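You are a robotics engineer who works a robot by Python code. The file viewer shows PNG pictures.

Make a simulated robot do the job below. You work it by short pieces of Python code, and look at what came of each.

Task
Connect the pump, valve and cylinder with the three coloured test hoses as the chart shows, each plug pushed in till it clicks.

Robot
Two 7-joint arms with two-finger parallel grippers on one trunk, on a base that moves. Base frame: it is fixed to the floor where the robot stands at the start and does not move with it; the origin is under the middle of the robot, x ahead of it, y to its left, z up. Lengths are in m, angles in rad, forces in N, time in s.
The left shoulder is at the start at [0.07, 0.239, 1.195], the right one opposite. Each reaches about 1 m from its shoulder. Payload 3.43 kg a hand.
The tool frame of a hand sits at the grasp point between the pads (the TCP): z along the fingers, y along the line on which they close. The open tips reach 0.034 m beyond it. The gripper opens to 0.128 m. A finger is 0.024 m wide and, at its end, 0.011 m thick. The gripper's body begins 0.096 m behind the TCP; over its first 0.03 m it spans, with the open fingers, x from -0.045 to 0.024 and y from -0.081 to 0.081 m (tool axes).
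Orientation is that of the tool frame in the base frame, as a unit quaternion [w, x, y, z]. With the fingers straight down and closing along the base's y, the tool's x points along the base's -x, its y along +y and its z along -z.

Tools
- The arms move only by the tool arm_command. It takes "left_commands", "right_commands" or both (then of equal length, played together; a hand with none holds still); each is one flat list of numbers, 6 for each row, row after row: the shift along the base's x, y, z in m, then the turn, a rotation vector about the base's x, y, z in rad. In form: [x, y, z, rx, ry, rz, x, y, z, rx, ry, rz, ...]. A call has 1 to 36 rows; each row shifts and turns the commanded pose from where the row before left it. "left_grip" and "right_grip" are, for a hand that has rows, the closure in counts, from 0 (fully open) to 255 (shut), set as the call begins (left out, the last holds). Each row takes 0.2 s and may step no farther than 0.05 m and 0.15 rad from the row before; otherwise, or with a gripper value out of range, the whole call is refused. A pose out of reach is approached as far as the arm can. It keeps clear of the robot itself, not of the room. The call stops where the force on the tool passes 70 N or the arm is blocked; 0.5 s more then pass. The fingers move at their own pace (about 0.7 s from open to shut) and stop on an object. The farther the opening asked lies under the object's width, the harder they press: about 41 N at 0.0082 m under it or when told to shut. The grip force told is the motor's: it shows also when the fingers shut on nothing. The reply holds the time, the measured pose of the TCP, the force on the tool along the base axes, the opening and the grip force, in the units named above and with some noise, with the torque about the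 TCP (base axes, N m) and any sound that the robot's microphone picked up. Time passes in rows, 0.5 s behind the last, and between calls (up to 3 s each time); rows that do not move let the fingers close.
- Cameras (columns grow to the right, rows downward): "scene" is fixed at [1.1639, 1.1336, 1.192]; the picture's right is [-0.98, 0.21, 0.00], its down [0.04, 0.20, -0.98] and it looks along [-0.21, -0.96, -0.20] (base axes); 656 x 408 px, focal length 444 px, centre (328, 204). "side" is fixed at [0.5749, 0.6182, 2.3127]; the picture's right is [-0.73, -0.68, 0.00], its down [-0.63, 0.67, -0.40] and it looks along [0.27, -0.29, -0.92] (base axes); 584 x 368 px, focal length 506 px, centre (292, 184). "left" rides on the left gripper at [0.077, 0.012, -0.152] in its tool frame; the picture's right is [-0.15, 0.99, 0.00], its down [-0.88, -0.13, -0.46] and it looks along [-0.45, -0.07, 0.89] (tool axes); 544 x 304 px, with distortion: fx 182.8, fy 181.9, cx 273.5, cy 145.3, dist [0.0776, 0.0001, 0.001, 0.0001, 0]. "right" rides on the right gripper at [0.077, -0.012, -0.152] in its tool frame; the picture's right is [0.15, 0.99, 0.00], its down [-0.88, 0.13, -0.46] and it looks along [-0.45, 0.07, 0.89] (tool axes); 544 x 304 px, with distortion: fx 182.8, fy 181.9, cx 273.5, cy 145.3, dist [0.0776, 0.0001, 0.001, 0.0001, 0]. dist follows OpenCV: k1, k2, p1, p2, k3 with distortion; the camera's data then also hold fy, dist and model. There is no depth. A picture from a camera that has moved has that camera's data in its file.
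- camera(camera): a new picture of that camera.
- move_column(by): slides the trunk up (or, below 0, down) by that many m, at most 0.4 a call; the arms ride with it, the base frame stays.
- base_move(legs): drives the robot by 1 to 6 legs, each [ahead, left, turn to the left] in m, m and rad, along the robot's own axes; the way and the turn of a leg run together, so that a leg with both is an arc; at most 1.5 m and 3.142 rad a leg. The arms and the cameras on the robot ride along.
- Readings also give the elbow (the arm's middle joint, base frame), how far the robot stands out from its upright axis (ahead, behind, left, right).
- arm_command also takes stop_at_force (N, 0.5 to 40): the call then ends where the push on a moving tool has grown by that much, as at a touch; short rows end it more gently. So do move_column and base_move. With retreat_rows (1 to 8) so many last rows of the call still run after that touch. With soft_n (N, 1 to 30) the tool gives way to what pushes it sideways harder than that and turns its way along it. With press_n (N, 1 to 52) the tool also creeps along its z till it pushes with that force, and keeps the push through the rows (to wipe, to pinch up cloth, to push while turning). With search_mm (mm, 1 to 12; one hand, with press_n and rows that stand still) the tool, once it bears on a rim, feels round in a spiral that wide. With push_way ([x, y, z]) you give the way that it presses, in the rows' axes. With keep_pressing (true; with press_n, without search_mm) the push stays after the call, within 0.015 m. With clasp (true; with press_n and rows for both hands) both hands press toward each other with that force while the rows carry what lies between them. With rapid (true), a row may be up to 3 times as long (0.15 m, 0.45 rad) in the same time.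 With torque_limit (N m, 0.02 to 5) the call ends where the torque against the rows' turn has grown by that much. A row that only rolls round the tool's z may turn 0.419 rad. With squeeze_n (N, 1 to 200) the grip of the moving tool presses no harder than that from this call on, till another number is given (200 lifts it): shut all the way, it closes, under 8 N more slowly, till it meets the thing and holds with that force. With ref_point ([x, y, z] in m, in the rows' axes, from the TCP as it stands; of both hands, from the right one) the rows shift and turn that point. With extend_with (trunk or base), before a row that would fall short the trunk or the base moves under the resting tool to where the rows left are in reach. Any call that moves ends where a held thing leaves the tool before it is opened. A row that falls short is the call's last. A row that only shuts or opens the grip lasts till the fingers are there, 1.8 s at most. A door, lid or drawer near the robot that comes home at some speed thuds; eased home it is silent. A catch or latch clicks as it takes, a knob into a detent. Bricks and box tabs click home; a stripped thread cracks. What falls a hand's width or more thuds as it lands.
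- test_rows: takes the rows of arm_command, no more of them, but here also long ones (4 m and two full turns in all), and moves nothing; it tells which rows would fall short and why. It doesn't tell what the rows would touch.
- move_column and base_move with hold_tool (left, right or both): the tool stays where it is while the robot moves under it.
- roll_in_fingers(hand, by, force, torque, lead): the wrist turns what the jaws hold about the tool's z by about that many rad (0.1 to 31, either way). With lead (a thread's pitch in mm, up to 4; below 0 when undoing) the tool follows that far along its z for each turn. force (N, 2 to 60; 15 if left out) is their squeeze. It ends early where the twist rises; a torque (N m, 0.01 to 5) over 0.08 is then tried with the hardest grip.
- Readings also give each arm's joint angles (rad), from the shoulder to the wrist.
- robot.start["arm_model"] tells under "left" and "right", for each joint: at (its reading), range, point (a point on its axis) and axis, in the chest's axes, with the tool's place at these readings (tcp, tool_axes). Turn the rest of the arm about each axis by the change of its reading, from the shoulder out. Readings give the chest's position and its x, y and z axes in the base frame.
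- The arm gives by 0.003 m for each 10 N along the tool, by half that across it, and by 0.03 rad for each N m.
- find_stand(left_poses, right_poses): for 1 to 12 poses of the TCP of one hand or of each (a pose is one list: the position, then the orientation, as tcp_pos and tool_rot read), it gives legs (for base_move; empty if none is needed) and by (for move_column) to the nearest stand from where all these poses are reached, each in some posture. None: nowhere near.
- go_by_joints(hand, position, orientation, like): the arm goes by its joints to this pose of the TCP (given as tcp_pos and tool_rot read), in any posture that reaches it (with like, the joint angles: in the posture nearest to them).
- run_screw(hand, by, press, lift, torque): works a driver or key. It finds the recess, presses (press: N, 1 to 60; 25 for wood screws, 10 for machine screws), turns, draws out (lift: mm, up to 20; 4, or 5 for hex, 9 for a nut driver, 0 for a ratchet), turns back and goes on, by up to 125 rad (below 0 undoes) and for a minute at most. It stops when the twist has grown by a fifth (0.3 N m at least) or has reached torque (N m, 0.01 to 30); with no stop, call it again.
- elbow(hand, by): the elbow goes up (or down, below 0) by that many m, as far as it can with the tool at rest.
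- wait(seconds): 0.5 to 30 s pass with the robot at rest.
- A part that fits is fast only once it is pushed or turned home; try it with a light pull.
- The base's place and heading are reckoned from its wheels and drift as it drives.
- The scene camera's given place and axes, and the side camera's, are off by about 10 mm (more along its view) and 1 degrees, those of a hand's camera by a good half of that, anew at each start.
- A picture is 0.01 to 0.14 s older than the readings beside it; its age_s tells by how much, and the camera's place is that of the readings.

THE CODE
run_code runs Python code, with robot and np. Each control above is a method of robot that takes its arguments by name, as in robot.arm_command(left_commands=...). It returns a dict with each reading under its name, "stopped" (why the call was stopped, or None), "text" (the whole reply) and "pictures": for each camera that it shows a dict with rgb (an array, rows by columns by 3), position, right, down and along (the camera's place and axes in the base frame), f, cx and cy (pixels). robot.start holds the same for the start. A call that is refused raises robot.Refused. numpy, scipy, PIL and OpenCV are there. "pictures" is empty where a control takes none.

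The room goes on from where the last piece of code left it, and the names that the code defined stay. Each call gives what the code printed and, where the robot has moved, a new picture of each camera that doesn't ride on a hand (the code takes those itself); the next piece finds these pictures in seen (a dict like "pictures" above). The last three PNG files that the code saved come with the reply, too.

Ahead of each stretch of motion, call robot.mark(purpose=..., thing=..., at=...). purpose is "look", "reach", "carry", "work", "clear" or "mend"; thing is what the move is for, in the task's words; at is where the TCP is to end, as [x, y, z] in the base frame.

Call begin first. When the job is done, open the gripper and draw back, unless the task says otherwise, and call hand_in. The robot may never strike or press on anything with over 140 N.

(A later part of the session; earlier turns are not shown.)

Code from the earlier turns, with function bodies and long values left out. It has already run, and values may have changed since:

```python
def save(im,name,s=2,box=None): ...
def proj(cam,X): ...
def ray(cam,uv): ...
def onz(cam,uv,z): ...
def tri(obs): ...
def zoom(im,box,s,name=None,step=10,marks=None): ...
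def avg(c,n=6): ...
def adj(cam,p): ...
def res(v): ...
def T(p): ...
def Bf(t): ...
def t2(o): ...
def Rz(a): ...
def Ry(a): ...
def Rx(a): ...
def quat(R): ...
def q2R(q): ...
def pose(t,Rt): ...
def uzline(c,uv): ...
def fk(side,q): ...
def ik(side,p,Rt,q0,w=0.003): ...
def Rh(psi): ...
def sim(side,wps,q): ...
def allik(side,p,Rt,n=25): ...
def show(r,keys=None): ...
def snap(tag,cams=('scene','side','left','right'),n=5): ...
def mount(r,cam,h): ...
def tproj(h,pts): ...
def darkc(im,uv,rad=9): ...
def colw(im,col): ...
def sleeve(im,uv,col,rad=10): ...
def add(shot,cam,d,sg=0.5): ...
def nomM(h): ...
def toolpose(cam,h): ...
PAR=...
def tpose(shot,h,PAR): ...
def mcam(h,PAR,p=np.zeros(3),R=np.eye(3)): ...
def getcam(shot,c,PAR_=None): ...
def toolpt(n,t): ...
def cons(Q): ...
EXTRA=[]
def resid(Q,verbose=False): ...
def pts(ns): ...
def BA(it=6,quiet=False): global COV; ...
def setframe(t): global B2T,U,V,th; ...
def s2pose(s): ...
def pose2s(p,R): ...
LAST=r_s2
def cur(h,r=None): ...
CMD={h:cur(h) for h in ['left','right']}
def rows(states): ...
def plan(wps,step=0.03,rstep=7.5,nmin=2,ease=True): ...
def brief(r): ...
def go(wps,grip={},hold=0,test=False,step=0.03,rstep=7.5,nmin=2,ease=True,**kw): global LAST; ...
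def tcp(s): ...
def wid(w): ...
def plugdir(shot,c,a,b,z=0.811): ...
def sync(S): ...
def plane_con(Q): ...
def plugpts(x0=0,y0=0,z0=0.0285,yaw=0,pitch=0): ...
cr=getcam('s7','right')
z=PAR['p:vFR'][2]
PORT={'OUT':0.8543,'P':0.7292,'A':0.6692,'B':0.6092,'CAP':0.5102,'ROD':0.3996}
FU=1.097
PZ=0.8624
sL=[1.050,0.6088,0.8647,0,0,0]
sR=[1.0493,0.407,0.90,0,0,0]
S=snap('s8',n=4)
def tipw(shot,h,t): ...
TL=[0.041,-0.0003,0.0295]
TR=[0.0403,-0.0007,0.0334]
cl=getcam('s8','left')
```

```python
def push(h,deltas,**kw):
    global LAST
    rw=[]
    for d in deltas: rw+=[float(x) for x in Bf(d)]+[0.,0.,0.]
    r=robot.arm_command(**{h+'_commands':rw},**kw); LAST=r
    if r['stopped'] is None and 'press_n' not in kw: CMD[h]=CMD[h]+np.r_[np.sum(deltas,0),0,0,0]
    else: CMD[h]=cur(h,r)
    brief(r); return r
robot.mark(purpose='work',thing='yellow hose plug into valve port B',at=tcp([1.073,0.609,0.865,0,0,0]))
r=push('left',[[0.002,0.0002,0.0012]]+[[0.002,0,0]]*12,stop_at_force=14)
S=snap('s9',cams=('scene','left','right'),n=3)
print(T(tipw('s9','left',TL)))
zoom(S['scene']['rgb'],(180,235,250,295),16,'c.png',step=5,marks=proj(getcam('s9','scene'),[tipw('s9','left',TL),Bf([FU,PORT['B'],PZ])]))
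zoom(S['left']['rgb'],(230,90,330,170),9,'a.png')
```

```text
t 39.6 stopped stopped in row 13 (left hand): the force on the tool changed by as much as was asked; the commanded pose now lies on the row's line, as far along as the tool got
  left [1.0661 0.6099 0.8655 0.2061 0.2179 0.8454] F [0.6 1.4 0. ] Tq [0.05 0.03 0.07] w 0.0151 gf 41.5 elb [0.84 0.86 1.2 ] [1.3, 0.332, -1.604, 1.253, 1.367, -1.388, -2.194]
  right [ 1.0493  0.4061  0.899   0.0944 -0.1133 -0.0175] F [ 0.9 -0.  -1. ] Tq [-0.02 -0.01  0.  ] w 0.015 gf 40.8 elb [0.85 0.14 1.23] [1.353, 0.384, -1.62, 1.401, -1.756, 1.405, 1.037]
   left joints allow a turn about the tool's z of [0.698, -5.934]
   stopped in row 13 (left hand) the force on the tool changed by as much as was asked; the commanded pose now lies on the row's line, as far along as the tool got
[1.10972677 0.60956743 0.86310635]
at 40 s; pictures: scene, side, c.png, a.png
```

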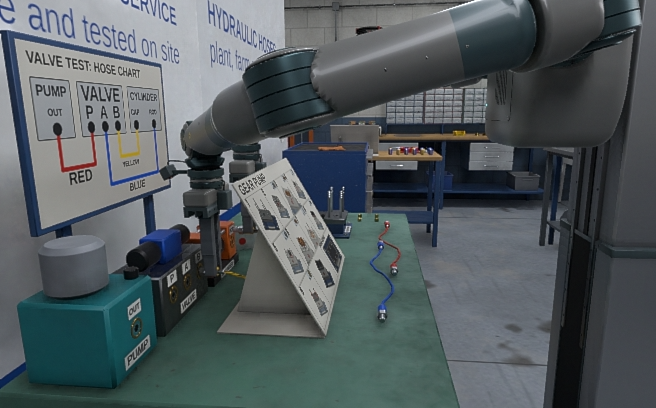

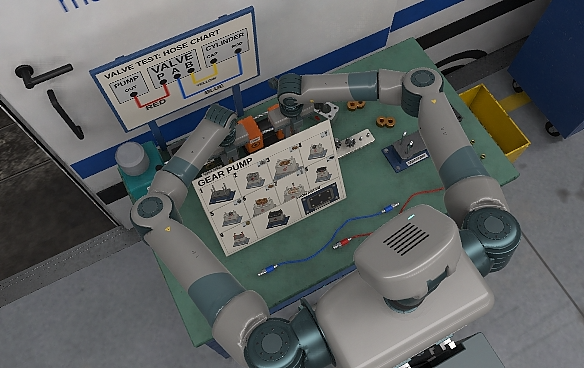

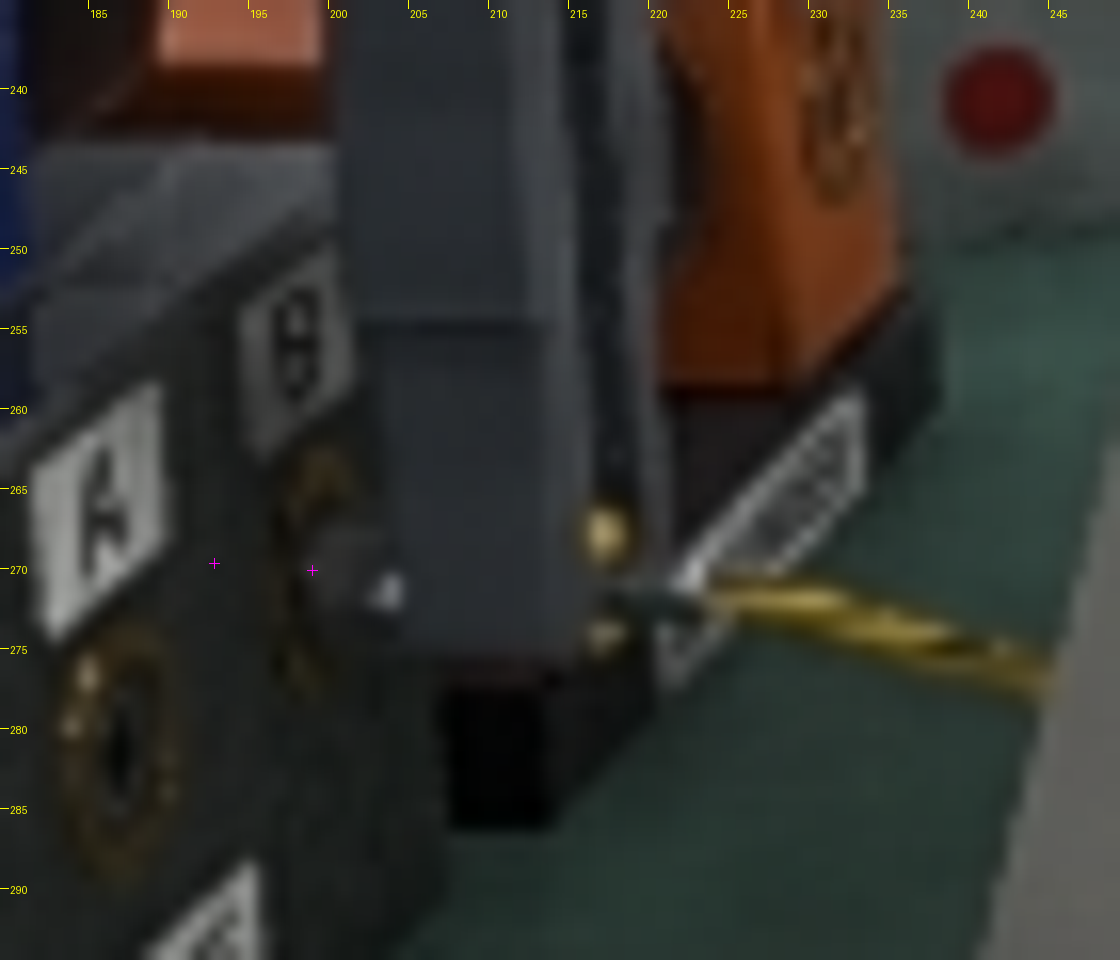

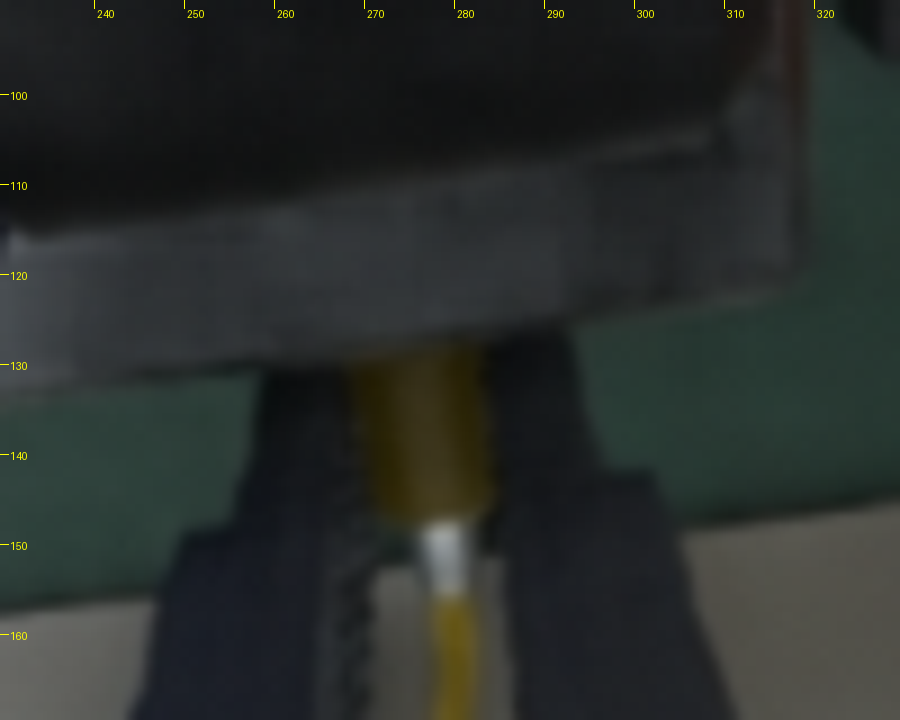

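```python
print([l for l in r['text'].split('\n') if 'sound' in l.lower() or 'click' in l.lower()])
r=push('left',[[0.0015,0,0]]*10,stop_at_force=35); print(r['text'])
S=snap('s10',cams=('scene','left','right'),n=3)
print(T(tipw('s10','left',TL)))
zoom(S['scene']['rgb'],(180,235,250,295),16,'c.png',step=5)
zoom(S['left']['rgb'],(230,90,330,170),9,'a.png')
```

```text
[]
t 41.9 stopped None
  left [1.0707 0.6096 0.8652 0.203  0.3224 1.6733] F [-27.5   4.2   2.6] Tq [0.15 0.61 0.14] w 0.0151 gf 40.8 elb [0.85 0.84 1.21] [1.299, 0.307, -1.599, 1.192, 1.382, -1.396, -2.234]
  right [ 1.0472  0.408   0.9007  0.0943 -0.0957 -0.1308] F [-0.6  0.5 -1. ] Tq [ 0.   -0.01 -0.01] w 0.015 gf 40.4 elb [0.85 0.14 1.23] [1.351, 0.382, -1.62, 1.391, -1.754, 1.403, 1.03]
   left joints allow a turn about the tool's z of [0.698, -5.411]
   heard snap
t: 41.9
left_tcp_pos: [1.206, 0.2548, 0.8922]
left_tool_rot: [-0.005, 0.988, -0.152, -0.014]
left_wrist_force: [-24.9, 12.4, 2.6]
left_wrist_torque: [0.33, 0.53, 0.14]
left_gripper_width: 0.0151
left_grip_force: 40.8
left_joint angles: [1.299, 0.307, -1.599, 1.192, 1.382, -1.396, -2.234]
left_elbow: [1.0632, 0.5469, 1.2057]
right_tcp_pos: [1.1216, 0.0704, 0.9277]
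right_tool_rot: [0.001, 0.988, -0.153, 0.001]
right_wrist_force: [-0.4, 0.7, -1.0]
right_wrist_torque: [0.0, -0.01, -0.01]
right_gripper_width: 0.015
right_grip_force: 40.4
right_joint angles: [1.351, 0.382, -1.62, 1.391, -1.754, 1.403, 1.03]
right_elbow: [0.8483, -0.124, 1.2258]
left joints allow a turn about the tool's z of: [0.698, -5.411]
trunk travel left (down, up): [-0.796, 0.144]
robot x, y, heading: [0.5103, 0.3681, -0.312]
stands out: [0.801, 0.299, 0.413, 0.442]
chest position: [0.5151, 0.3686, 1.3159]
chest axes: [[0.9529, -0.3033, -0.0015], [0.3033, 0.9529, -0.0004], [0.0015, -0.0001, 1.0]]
heard: snap
[1.11236508 0.61020486 0.8621329 ]
at 42 s; pictures: scene, side, c.png, a.png
```

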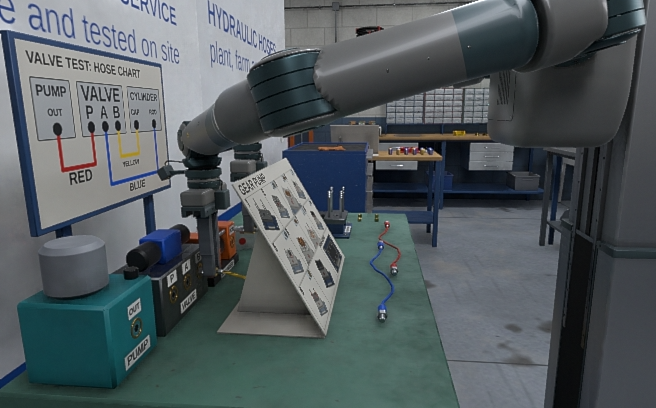

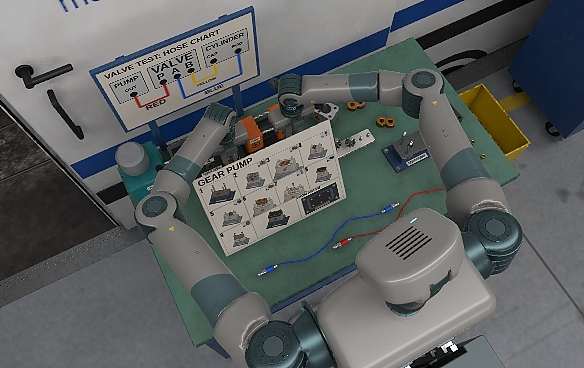

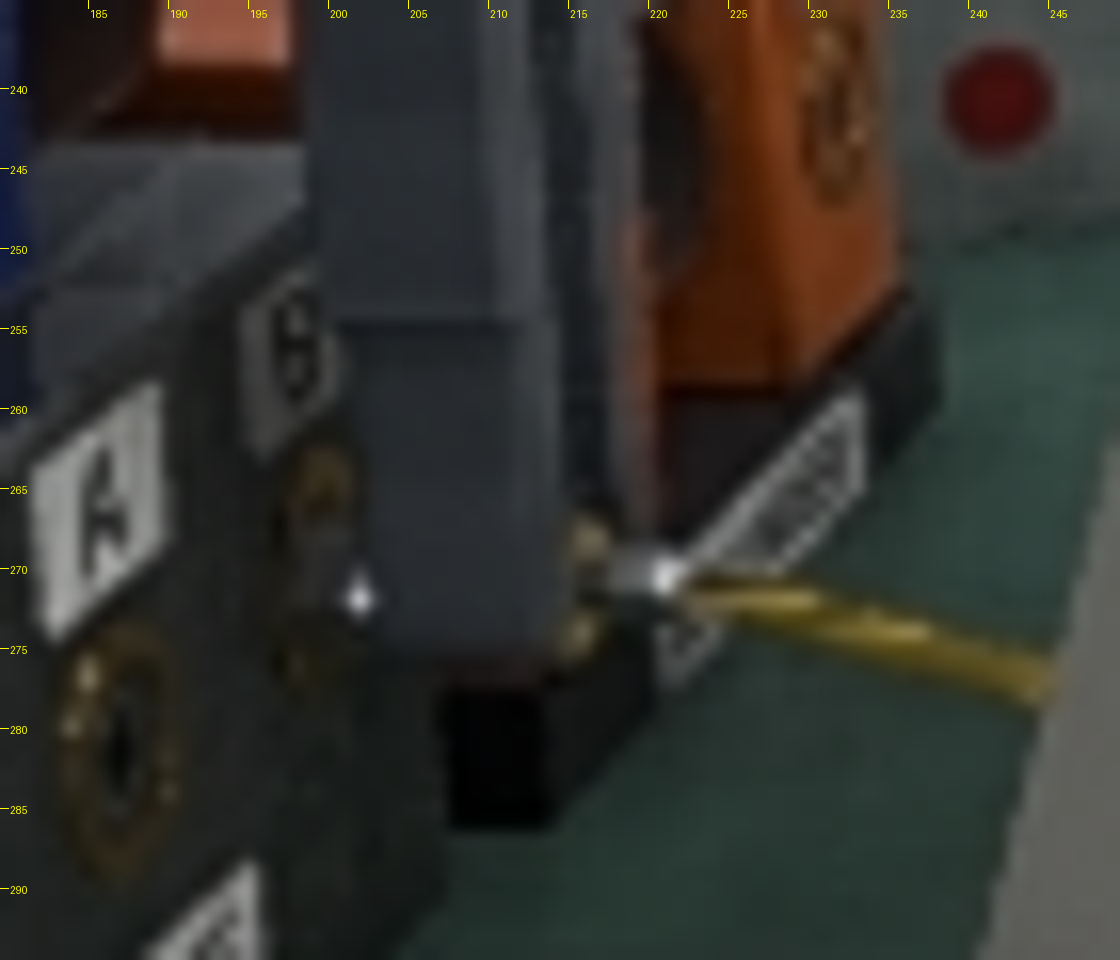

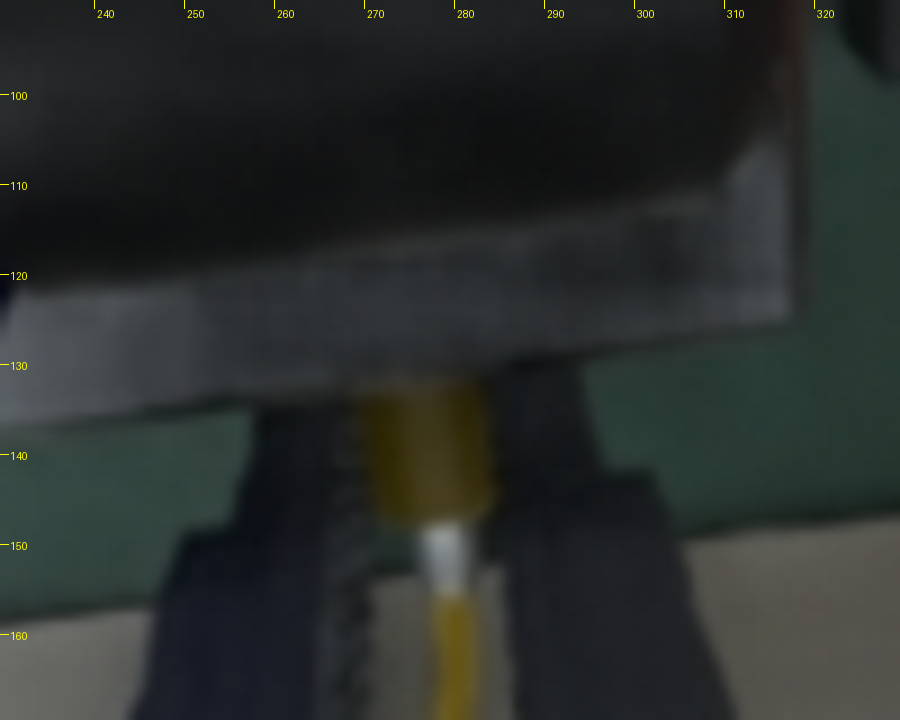

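```python
r=push('left',[[-0.004,0,0],[-0.004,0,0],[-0.003,0,0],[-0.002,0,0],[0,0,0],[0,0,0]])
```

```text
t 43.1 stopped None
  left [1.0704 0.61   0.8653 0.2072 0.3225 0.1656] F [ 2.1  1.4 -2.1] Tq [0.05 0.14 0.04] w 0.0151 gf 41.1 elb [0.85 0.86 1.2 ] [1.297, 0.332, -1.6, 1.253, 1.354, -1.384, -2.19]
  right [ 1.0491  0.4086  0.8989  0.0944 -0.1133 -0.0175] F [ 0.1  0.1 -1.2] Tq [-0.04 -0.01 -0.01] w 0.015 gf 41.1 elb [0.84 0.14 1.23] [1.353, 0.386, -1.62, 1.403, -1.756, 1.405, 1.037]
   left_mean force [0.99, 2.17, -2.12]
   right_mean force [0.08, 0.08, -0.54]
   left joints allow a turn about the tool's z of [0.698, -5.934]
at 43 s; pictures: scene, side
```

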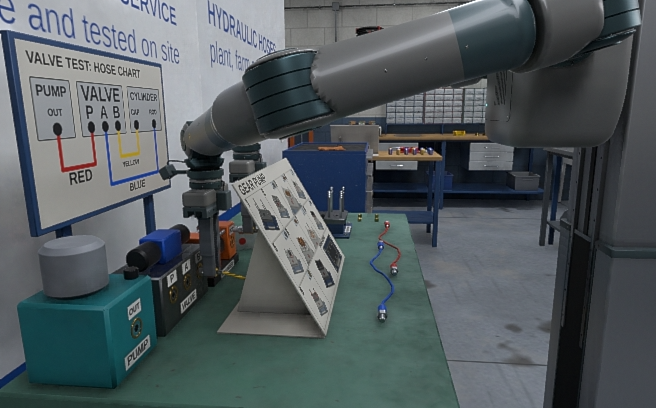

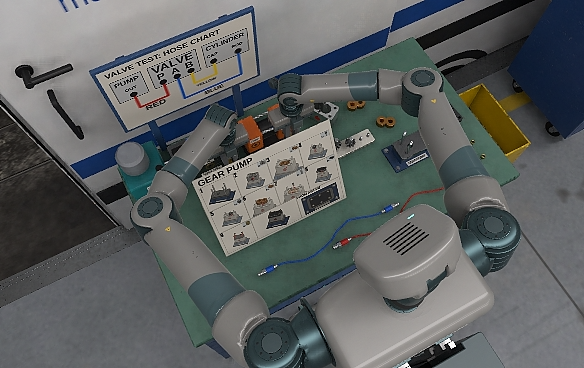

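```python
r=push('left',[[-0.003,0,0],[0,0,0],[0,0,0]])
```

```text
t 43.8 stopped None
  left [ 1.0702  0.6099  0.8649  0.3386  0.1478 -0.2092] F [ 9.   2.4 -3.7] Tq [ 0.04 -0.04  0.04] w 0.0151 gf 41.1 elb [0.85 0.86 1.2 ] [1.297, 0.337, -1.6, 1.269, 1.344, -1.377, -2.176]
  right [ 1.0492  0.4087  0.8986  0.0944 -0.1133 -0.0175] F [ 0.4  0.2 -0.5] Tq [-0.    0.01  0.02] w 0.015 gf 41.0 elb [0.84 0.14 1.22] [1.354, 0.386, -1.62, 1.405, -1.758, 1.405, 1.04]
   left_mean force [7.95, -0.2, -3.58]
   right_mean force [0.21, 0.0, -0.3]
   left joints allow a turn about the tool's z of [0.698, -5.934]
at 44 s; pictures: scene, side
```

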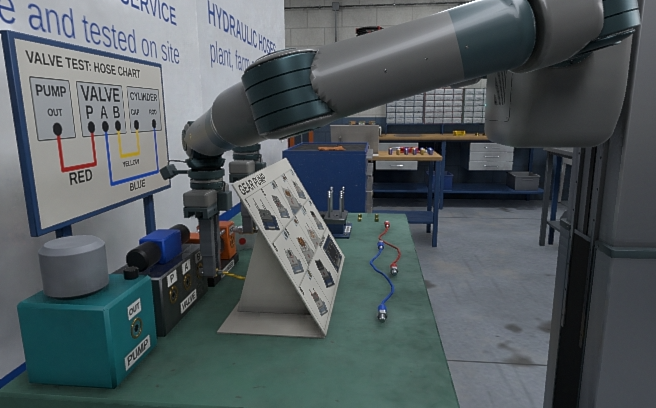

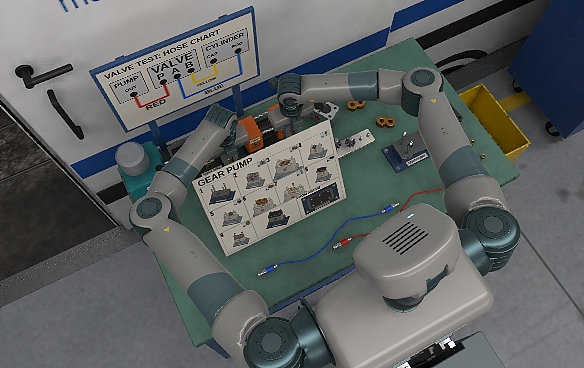

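```python
CMD['left']=np.array([1.0665,0.6095,0.8658,0,0,0]); CMD['right']=np.array([1.049,0.408,0.8994,0.09,-0.1,-0.05])
robot.mark(purpose='clear',thing='yellow hose plug in valve port B',at=tcp([1.052,0.63,1.10,0,0,0]))
def release(h,wps,**kw):
    global LAST
    st,rw=plan({h:wps},**kw)
    r=robot.arm_command(**{h+'_commands':[0.]*12+rw[h],h+'_grip':wid(0.04)}); LAST=r
    CMD[h]=st[h][-1].copy() if r['stopped'] is None else cur(h,r); brief(r); return r
r=release('left',[[1.064,0.61,0.93,0,0,0],[1.052,0.635,1.11,0,0,0]])
wp={'left':[[0.96,0.665,1.15,18,0,0],[0.81,0.66,1.11,60,0,0],[0.74,0.648,0.98,90,0,0]],
    'right':[[1.049,0.412,0.899,0,0,0],[1.049,0.48,0.888,0,0,0],[1.050,0.5095,0.8688,0,0,0]]}
if r['stopped'] is None:
    go(wp,test=True)
    robot.mark(purpose='carry',thing='yellow hose plug to cylinder port CAP',at=tcp(wp['right'][-1]))
    r=go(wp)
    S=snap('s11',n=4)
    print(T(tipw('s11','right',TR)))
    zoom(S['scene']['rgb'],(185,225,255,290),16,'c.png',step=5,marks=proj(getcam('s11','scene'),[tipw('s11','right',TR),Bf([FU,PORT['CAP'],PZ])]))
    save(np.vstack([S['left']['rgb'],S['right']['rgb']]),'hands.png',2.5)
    cr=getcam('s11','right')
    zoom(S['right']['rgb'],(210,60,360,170),9,'a.png',marks=proj(cr,[Bf([1.098,0.5377,0.9047]),Bf([1.098,0.4826,0.9047]),tipw('s11','right',TR)]))
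```

```text
t 48.0 stopped None
  left [ 1.0518  0.6362  1.1106 -0.0187  0.2441 -0.0779] F [-0.5 -0.3 -0.3] Tq [-0.    0.01  0.06] w 0.04 gf 0.0 elb [0.85 0.9  1.33] [1.602, 0.449, -1.457, 1.48, 1.58, -1.7, -2.11]
  right [ 1.0483  0.4065  0.9     0.0944 -0.1133 -0.0175] F [-0.2 -0.4  0.8] Tq [-0.03 -0.02 -0.03] w 0.015 gf 41.0 elb [0.85 0.14 1.23] [1.351, 0.384, -1.62, 1.4, -1.758, 1.403, 1.037]
   left joints allow a turn about the tool's z of [0.873, -5.061]
rows 17
every row is in reach
rows 17
t 53.0 stopped None
  left [ 0.7404  0.647   0.9808 89.8812  0.2527 -0.0424] F [0.4 0.  0.1] Tq [-0.02  0.02  0.01] w 0.04 gf 0.2 elb [0.81 0.98 1.26] [1.407, 0.641, -1.658, 2.503, 1.344, -1.567, 0.297]
  right [ 1.0495  0.5081  0.8702  0.0944 -0.1133 -0.0175] F [-0.5 -0.1  0.4] Tq [-0.01 -0.01  0.02] w 0.015 gf 41.1 elb [0.86 0.23 1.21] [1.311, 0.161, -1.632, 1.213, -1.785, 1.382, 1.08]
   left joints allow a turn about the tool's z of [3.316, -2.793]
   right joints allow a turn about the tool's z of [1.92, -4.014]
[1.09021196 0.50775593 0.86394946]
at 53 s; pictures: scene, side, c.png, hands.png, a.png
```

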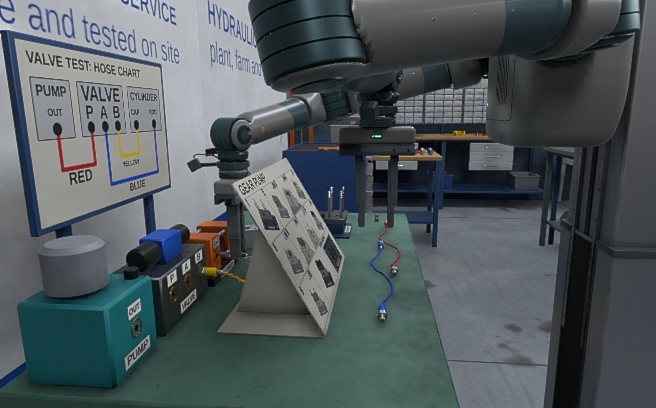

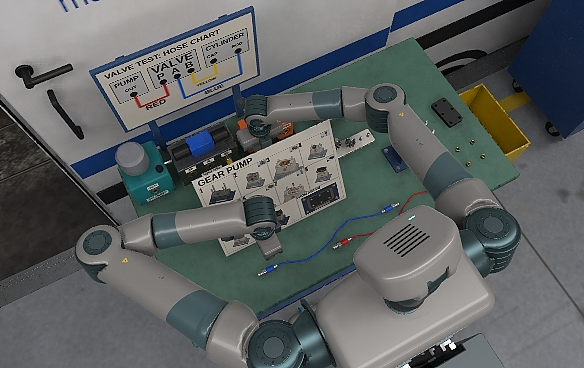

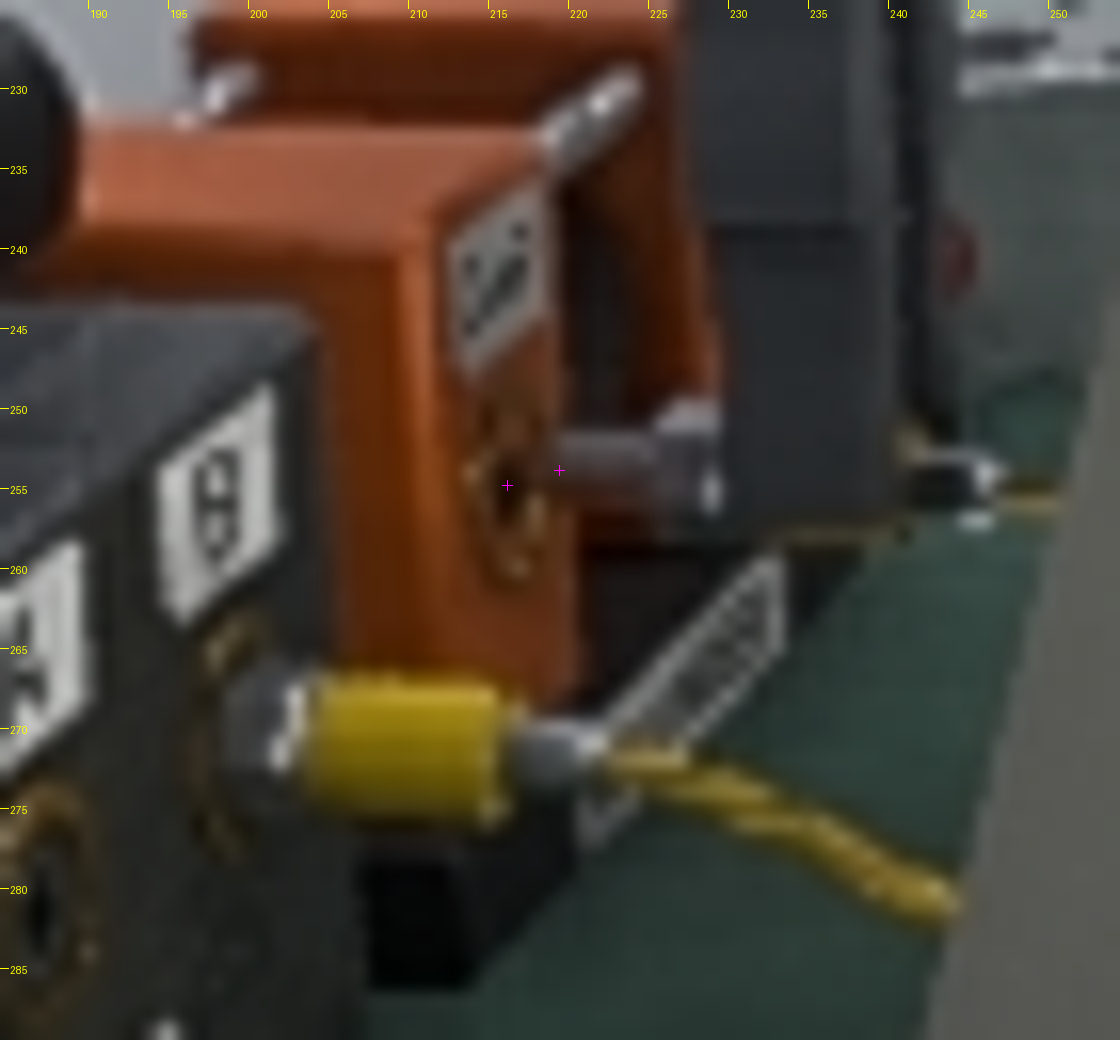

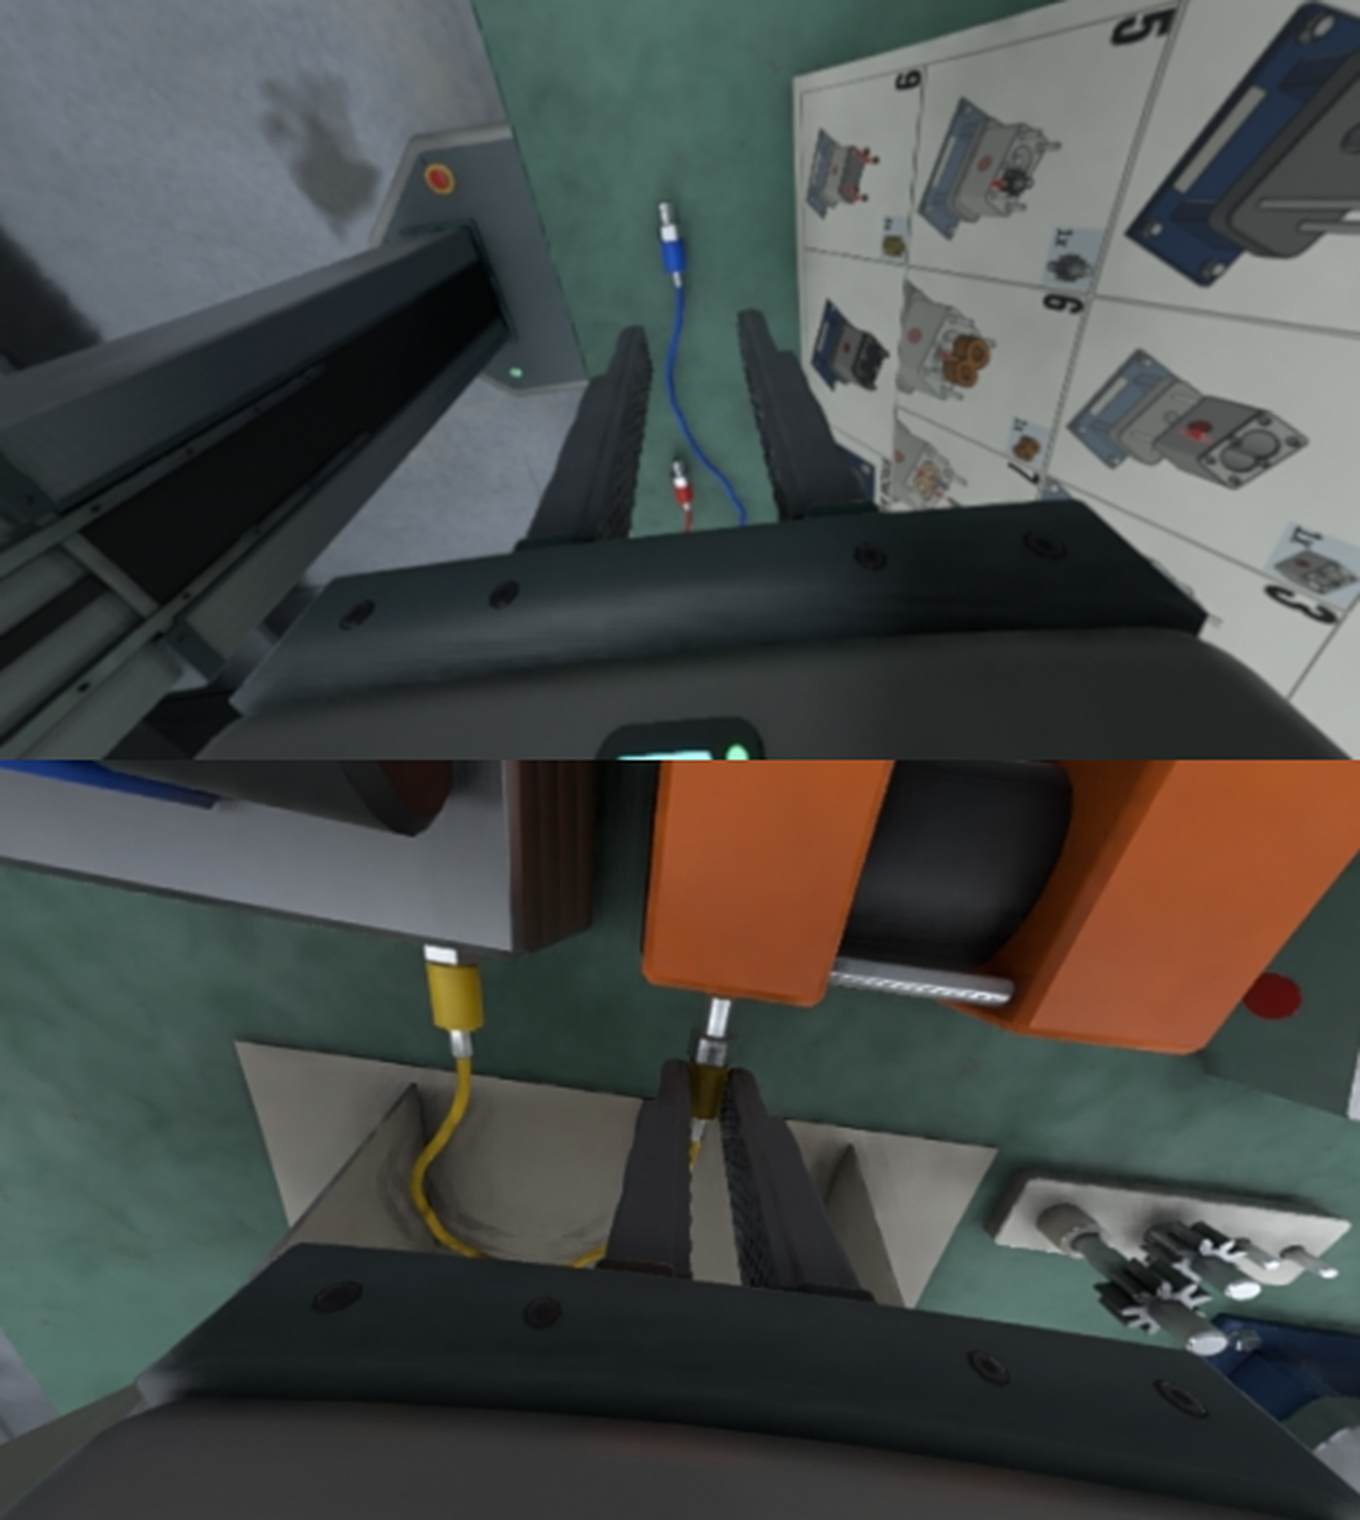

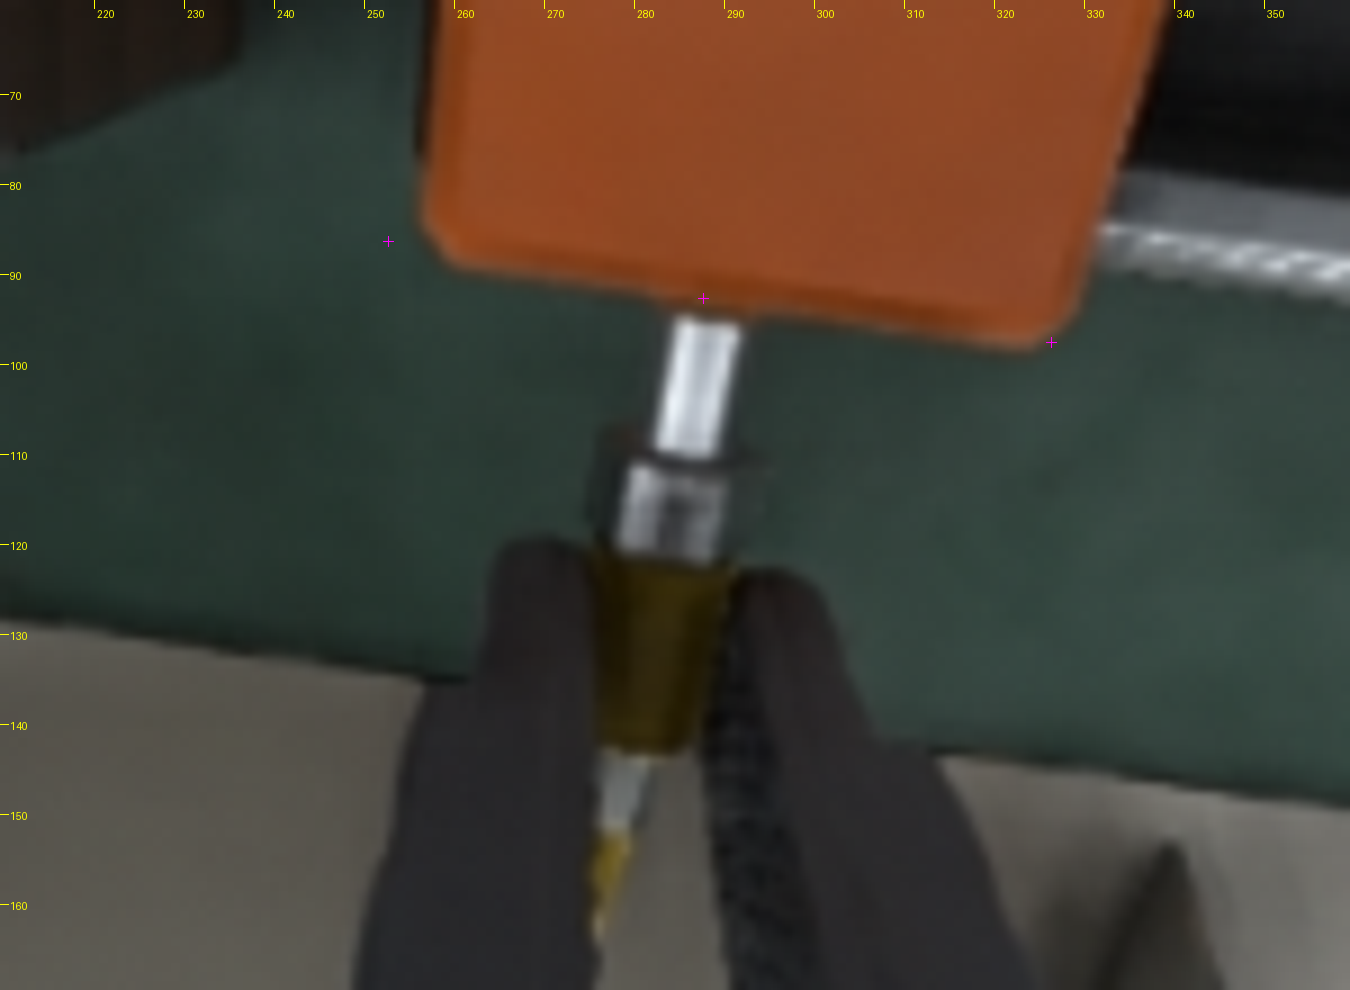

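```python
robot.mark(purpose='work',thing='yellow hose plug into cylinder port CAP',at=tcp([1.072,0.510,0.867,0,0,0]))
r=push('right',[[0.0015,0.0006,-0.0026]]+[[0.0015,0,0]]+[[0.002,0,0]]*6,stop_at_force=10)
if r['stopped'] is None and abs(T(r['right_wrist_force'])[0])<6:
    r=push('right',[[0.002,0,0]]*5+[[0.0015,0,0]]*5,stop_at_force=35)
S=snap('s12',cams=('scene','right'),n=3)
zoom(S['scene']['rgb'],(185,225,255,290),14,'c.png',step=5)
zoom(S['right']['rgb'],(210,60,360,170),7,'a.png')
```

```text
t 55.0 stopped None
  left [ 0.7399  0.6473  0.9809 89.8812  0.2527 -0.0424] F [-0.1  0.8  0.1] Tq [-0.01  0.04 -0.04] w 0.04 gf 0.1 elb [0.81 0.98 1.26] [1.407, 0.641, -1.658, 2.501, 1.344, -1.567, 0.295]
  right [1.0623 0.5107 0.8661 0.2076 0.0959 0.1307] F [-6.   0.2  1.9] Tq [0.07 0.14 0.07] w 0.015 gf 40.9 elb [0.86 0.24 1.2 ] [1.307, 0.134, -1.627, 1.133, -1.77, 1.377, 1.021]
   right joints allow a turn about the tool's z of [2.443, -4.014]
at 55 s; pictures: scene, side, c.png, a.png
```

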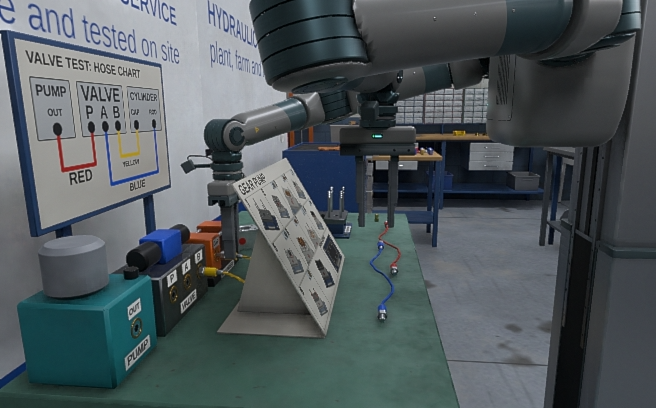

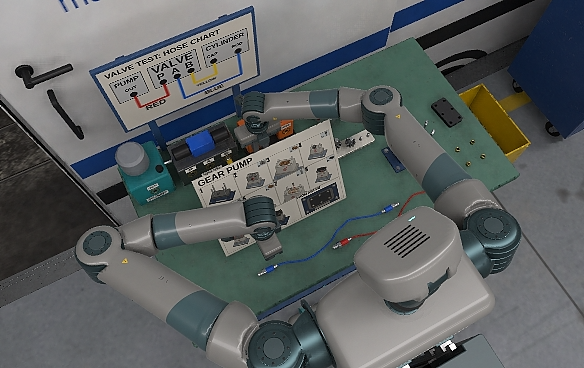

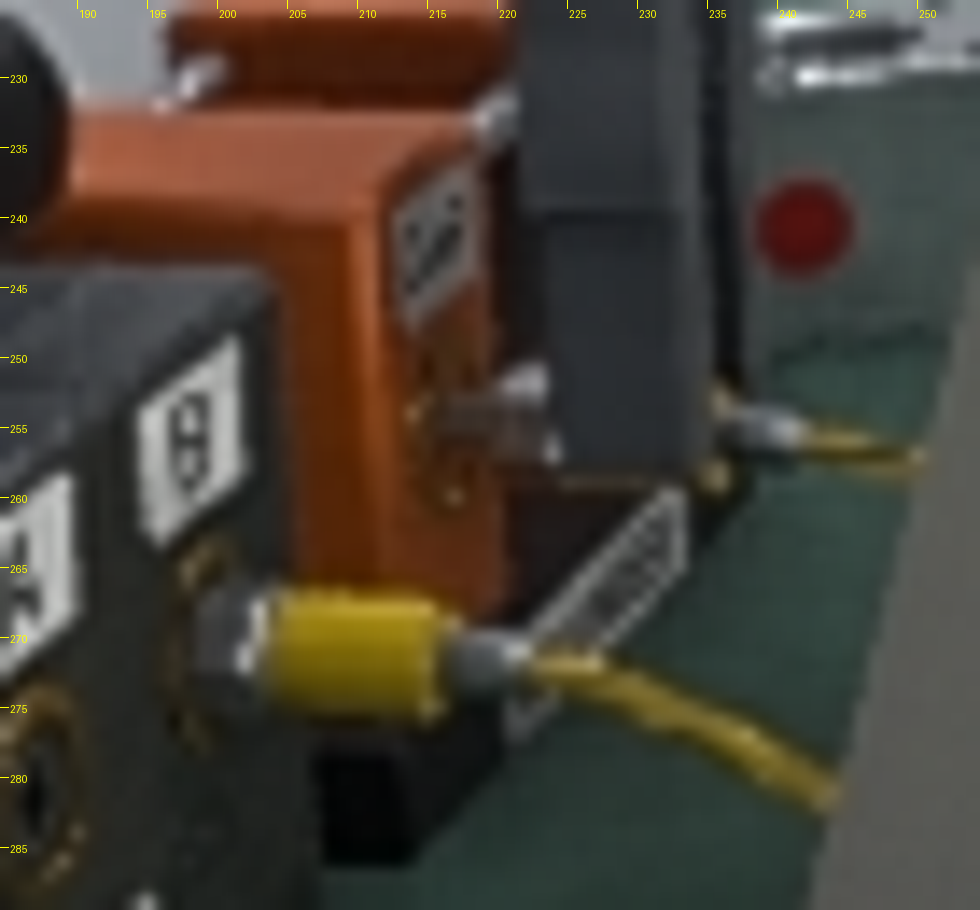

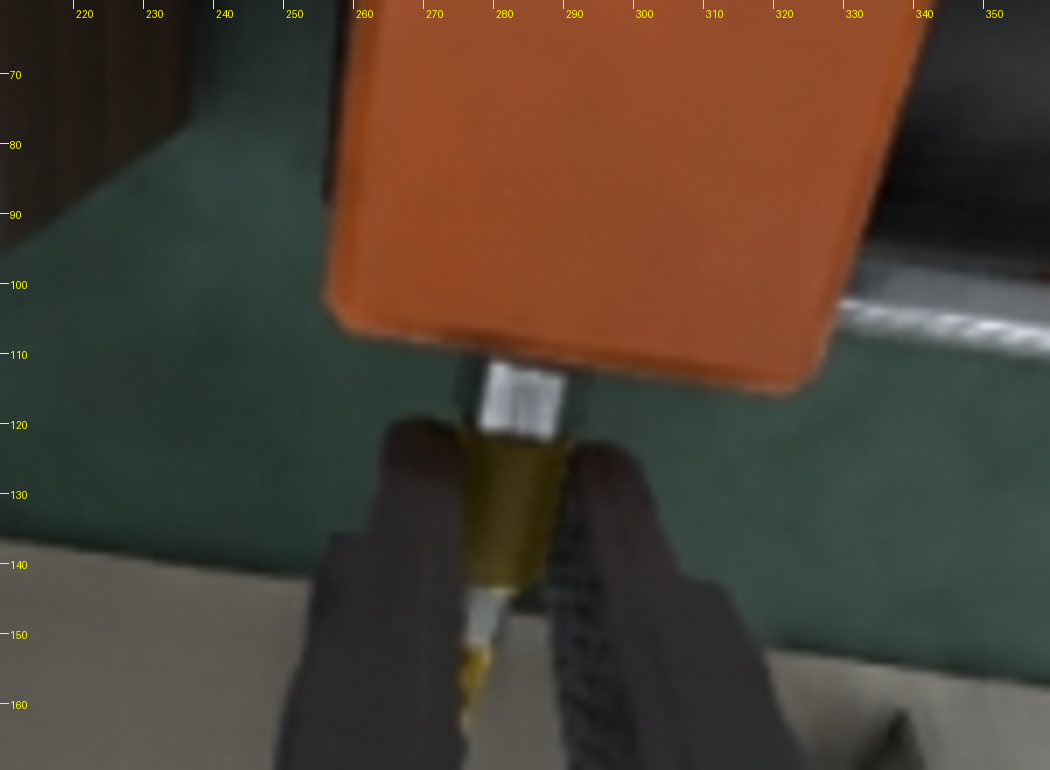

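```python
r=push('right',[[0.002,0,0]]*5+[[0.0015,0,0]]*6,stop_at_force=32)
S=snap('s13',cams=('scene','right'),n=3)
zoom(S['scene']['rgb'],(185,225,255,290),14,'c.png',step=5)
zoom(S['right']['rgb'],(210,60,360,170),7,'a.png')
```

```text
t 57.6 stopped None
  left [ 0.7372  0.6463  0.9813 89.8812  0.2527 -0.0424] F [-0.5 -0.6  0.1] Tq [-0.    0.01  0.03] w 0.04 gf 0.0 elb [0.81 0.98 1.26] [1.407, 0.641, -1.658, 2.496, 1.346, -1.566, 0.29]
  right [ 1.0729  0.511   0.8672  0.2095 -0.1307  1.6036] F [-27.2   0.3   4.6] Tq [-0.07  0.67 -0.03] w 0.015 gf 41.1 elb [0.86 0.26 1.2 ] [1.307, 0.093, -1.618, 1.018, -1.74, 1.391, 0.942]
   right joints allow a turn about the tool's z of [2.094, -3.84]
   heard snap
at 58 s; pictures: scene, side, c.png, a.png
```

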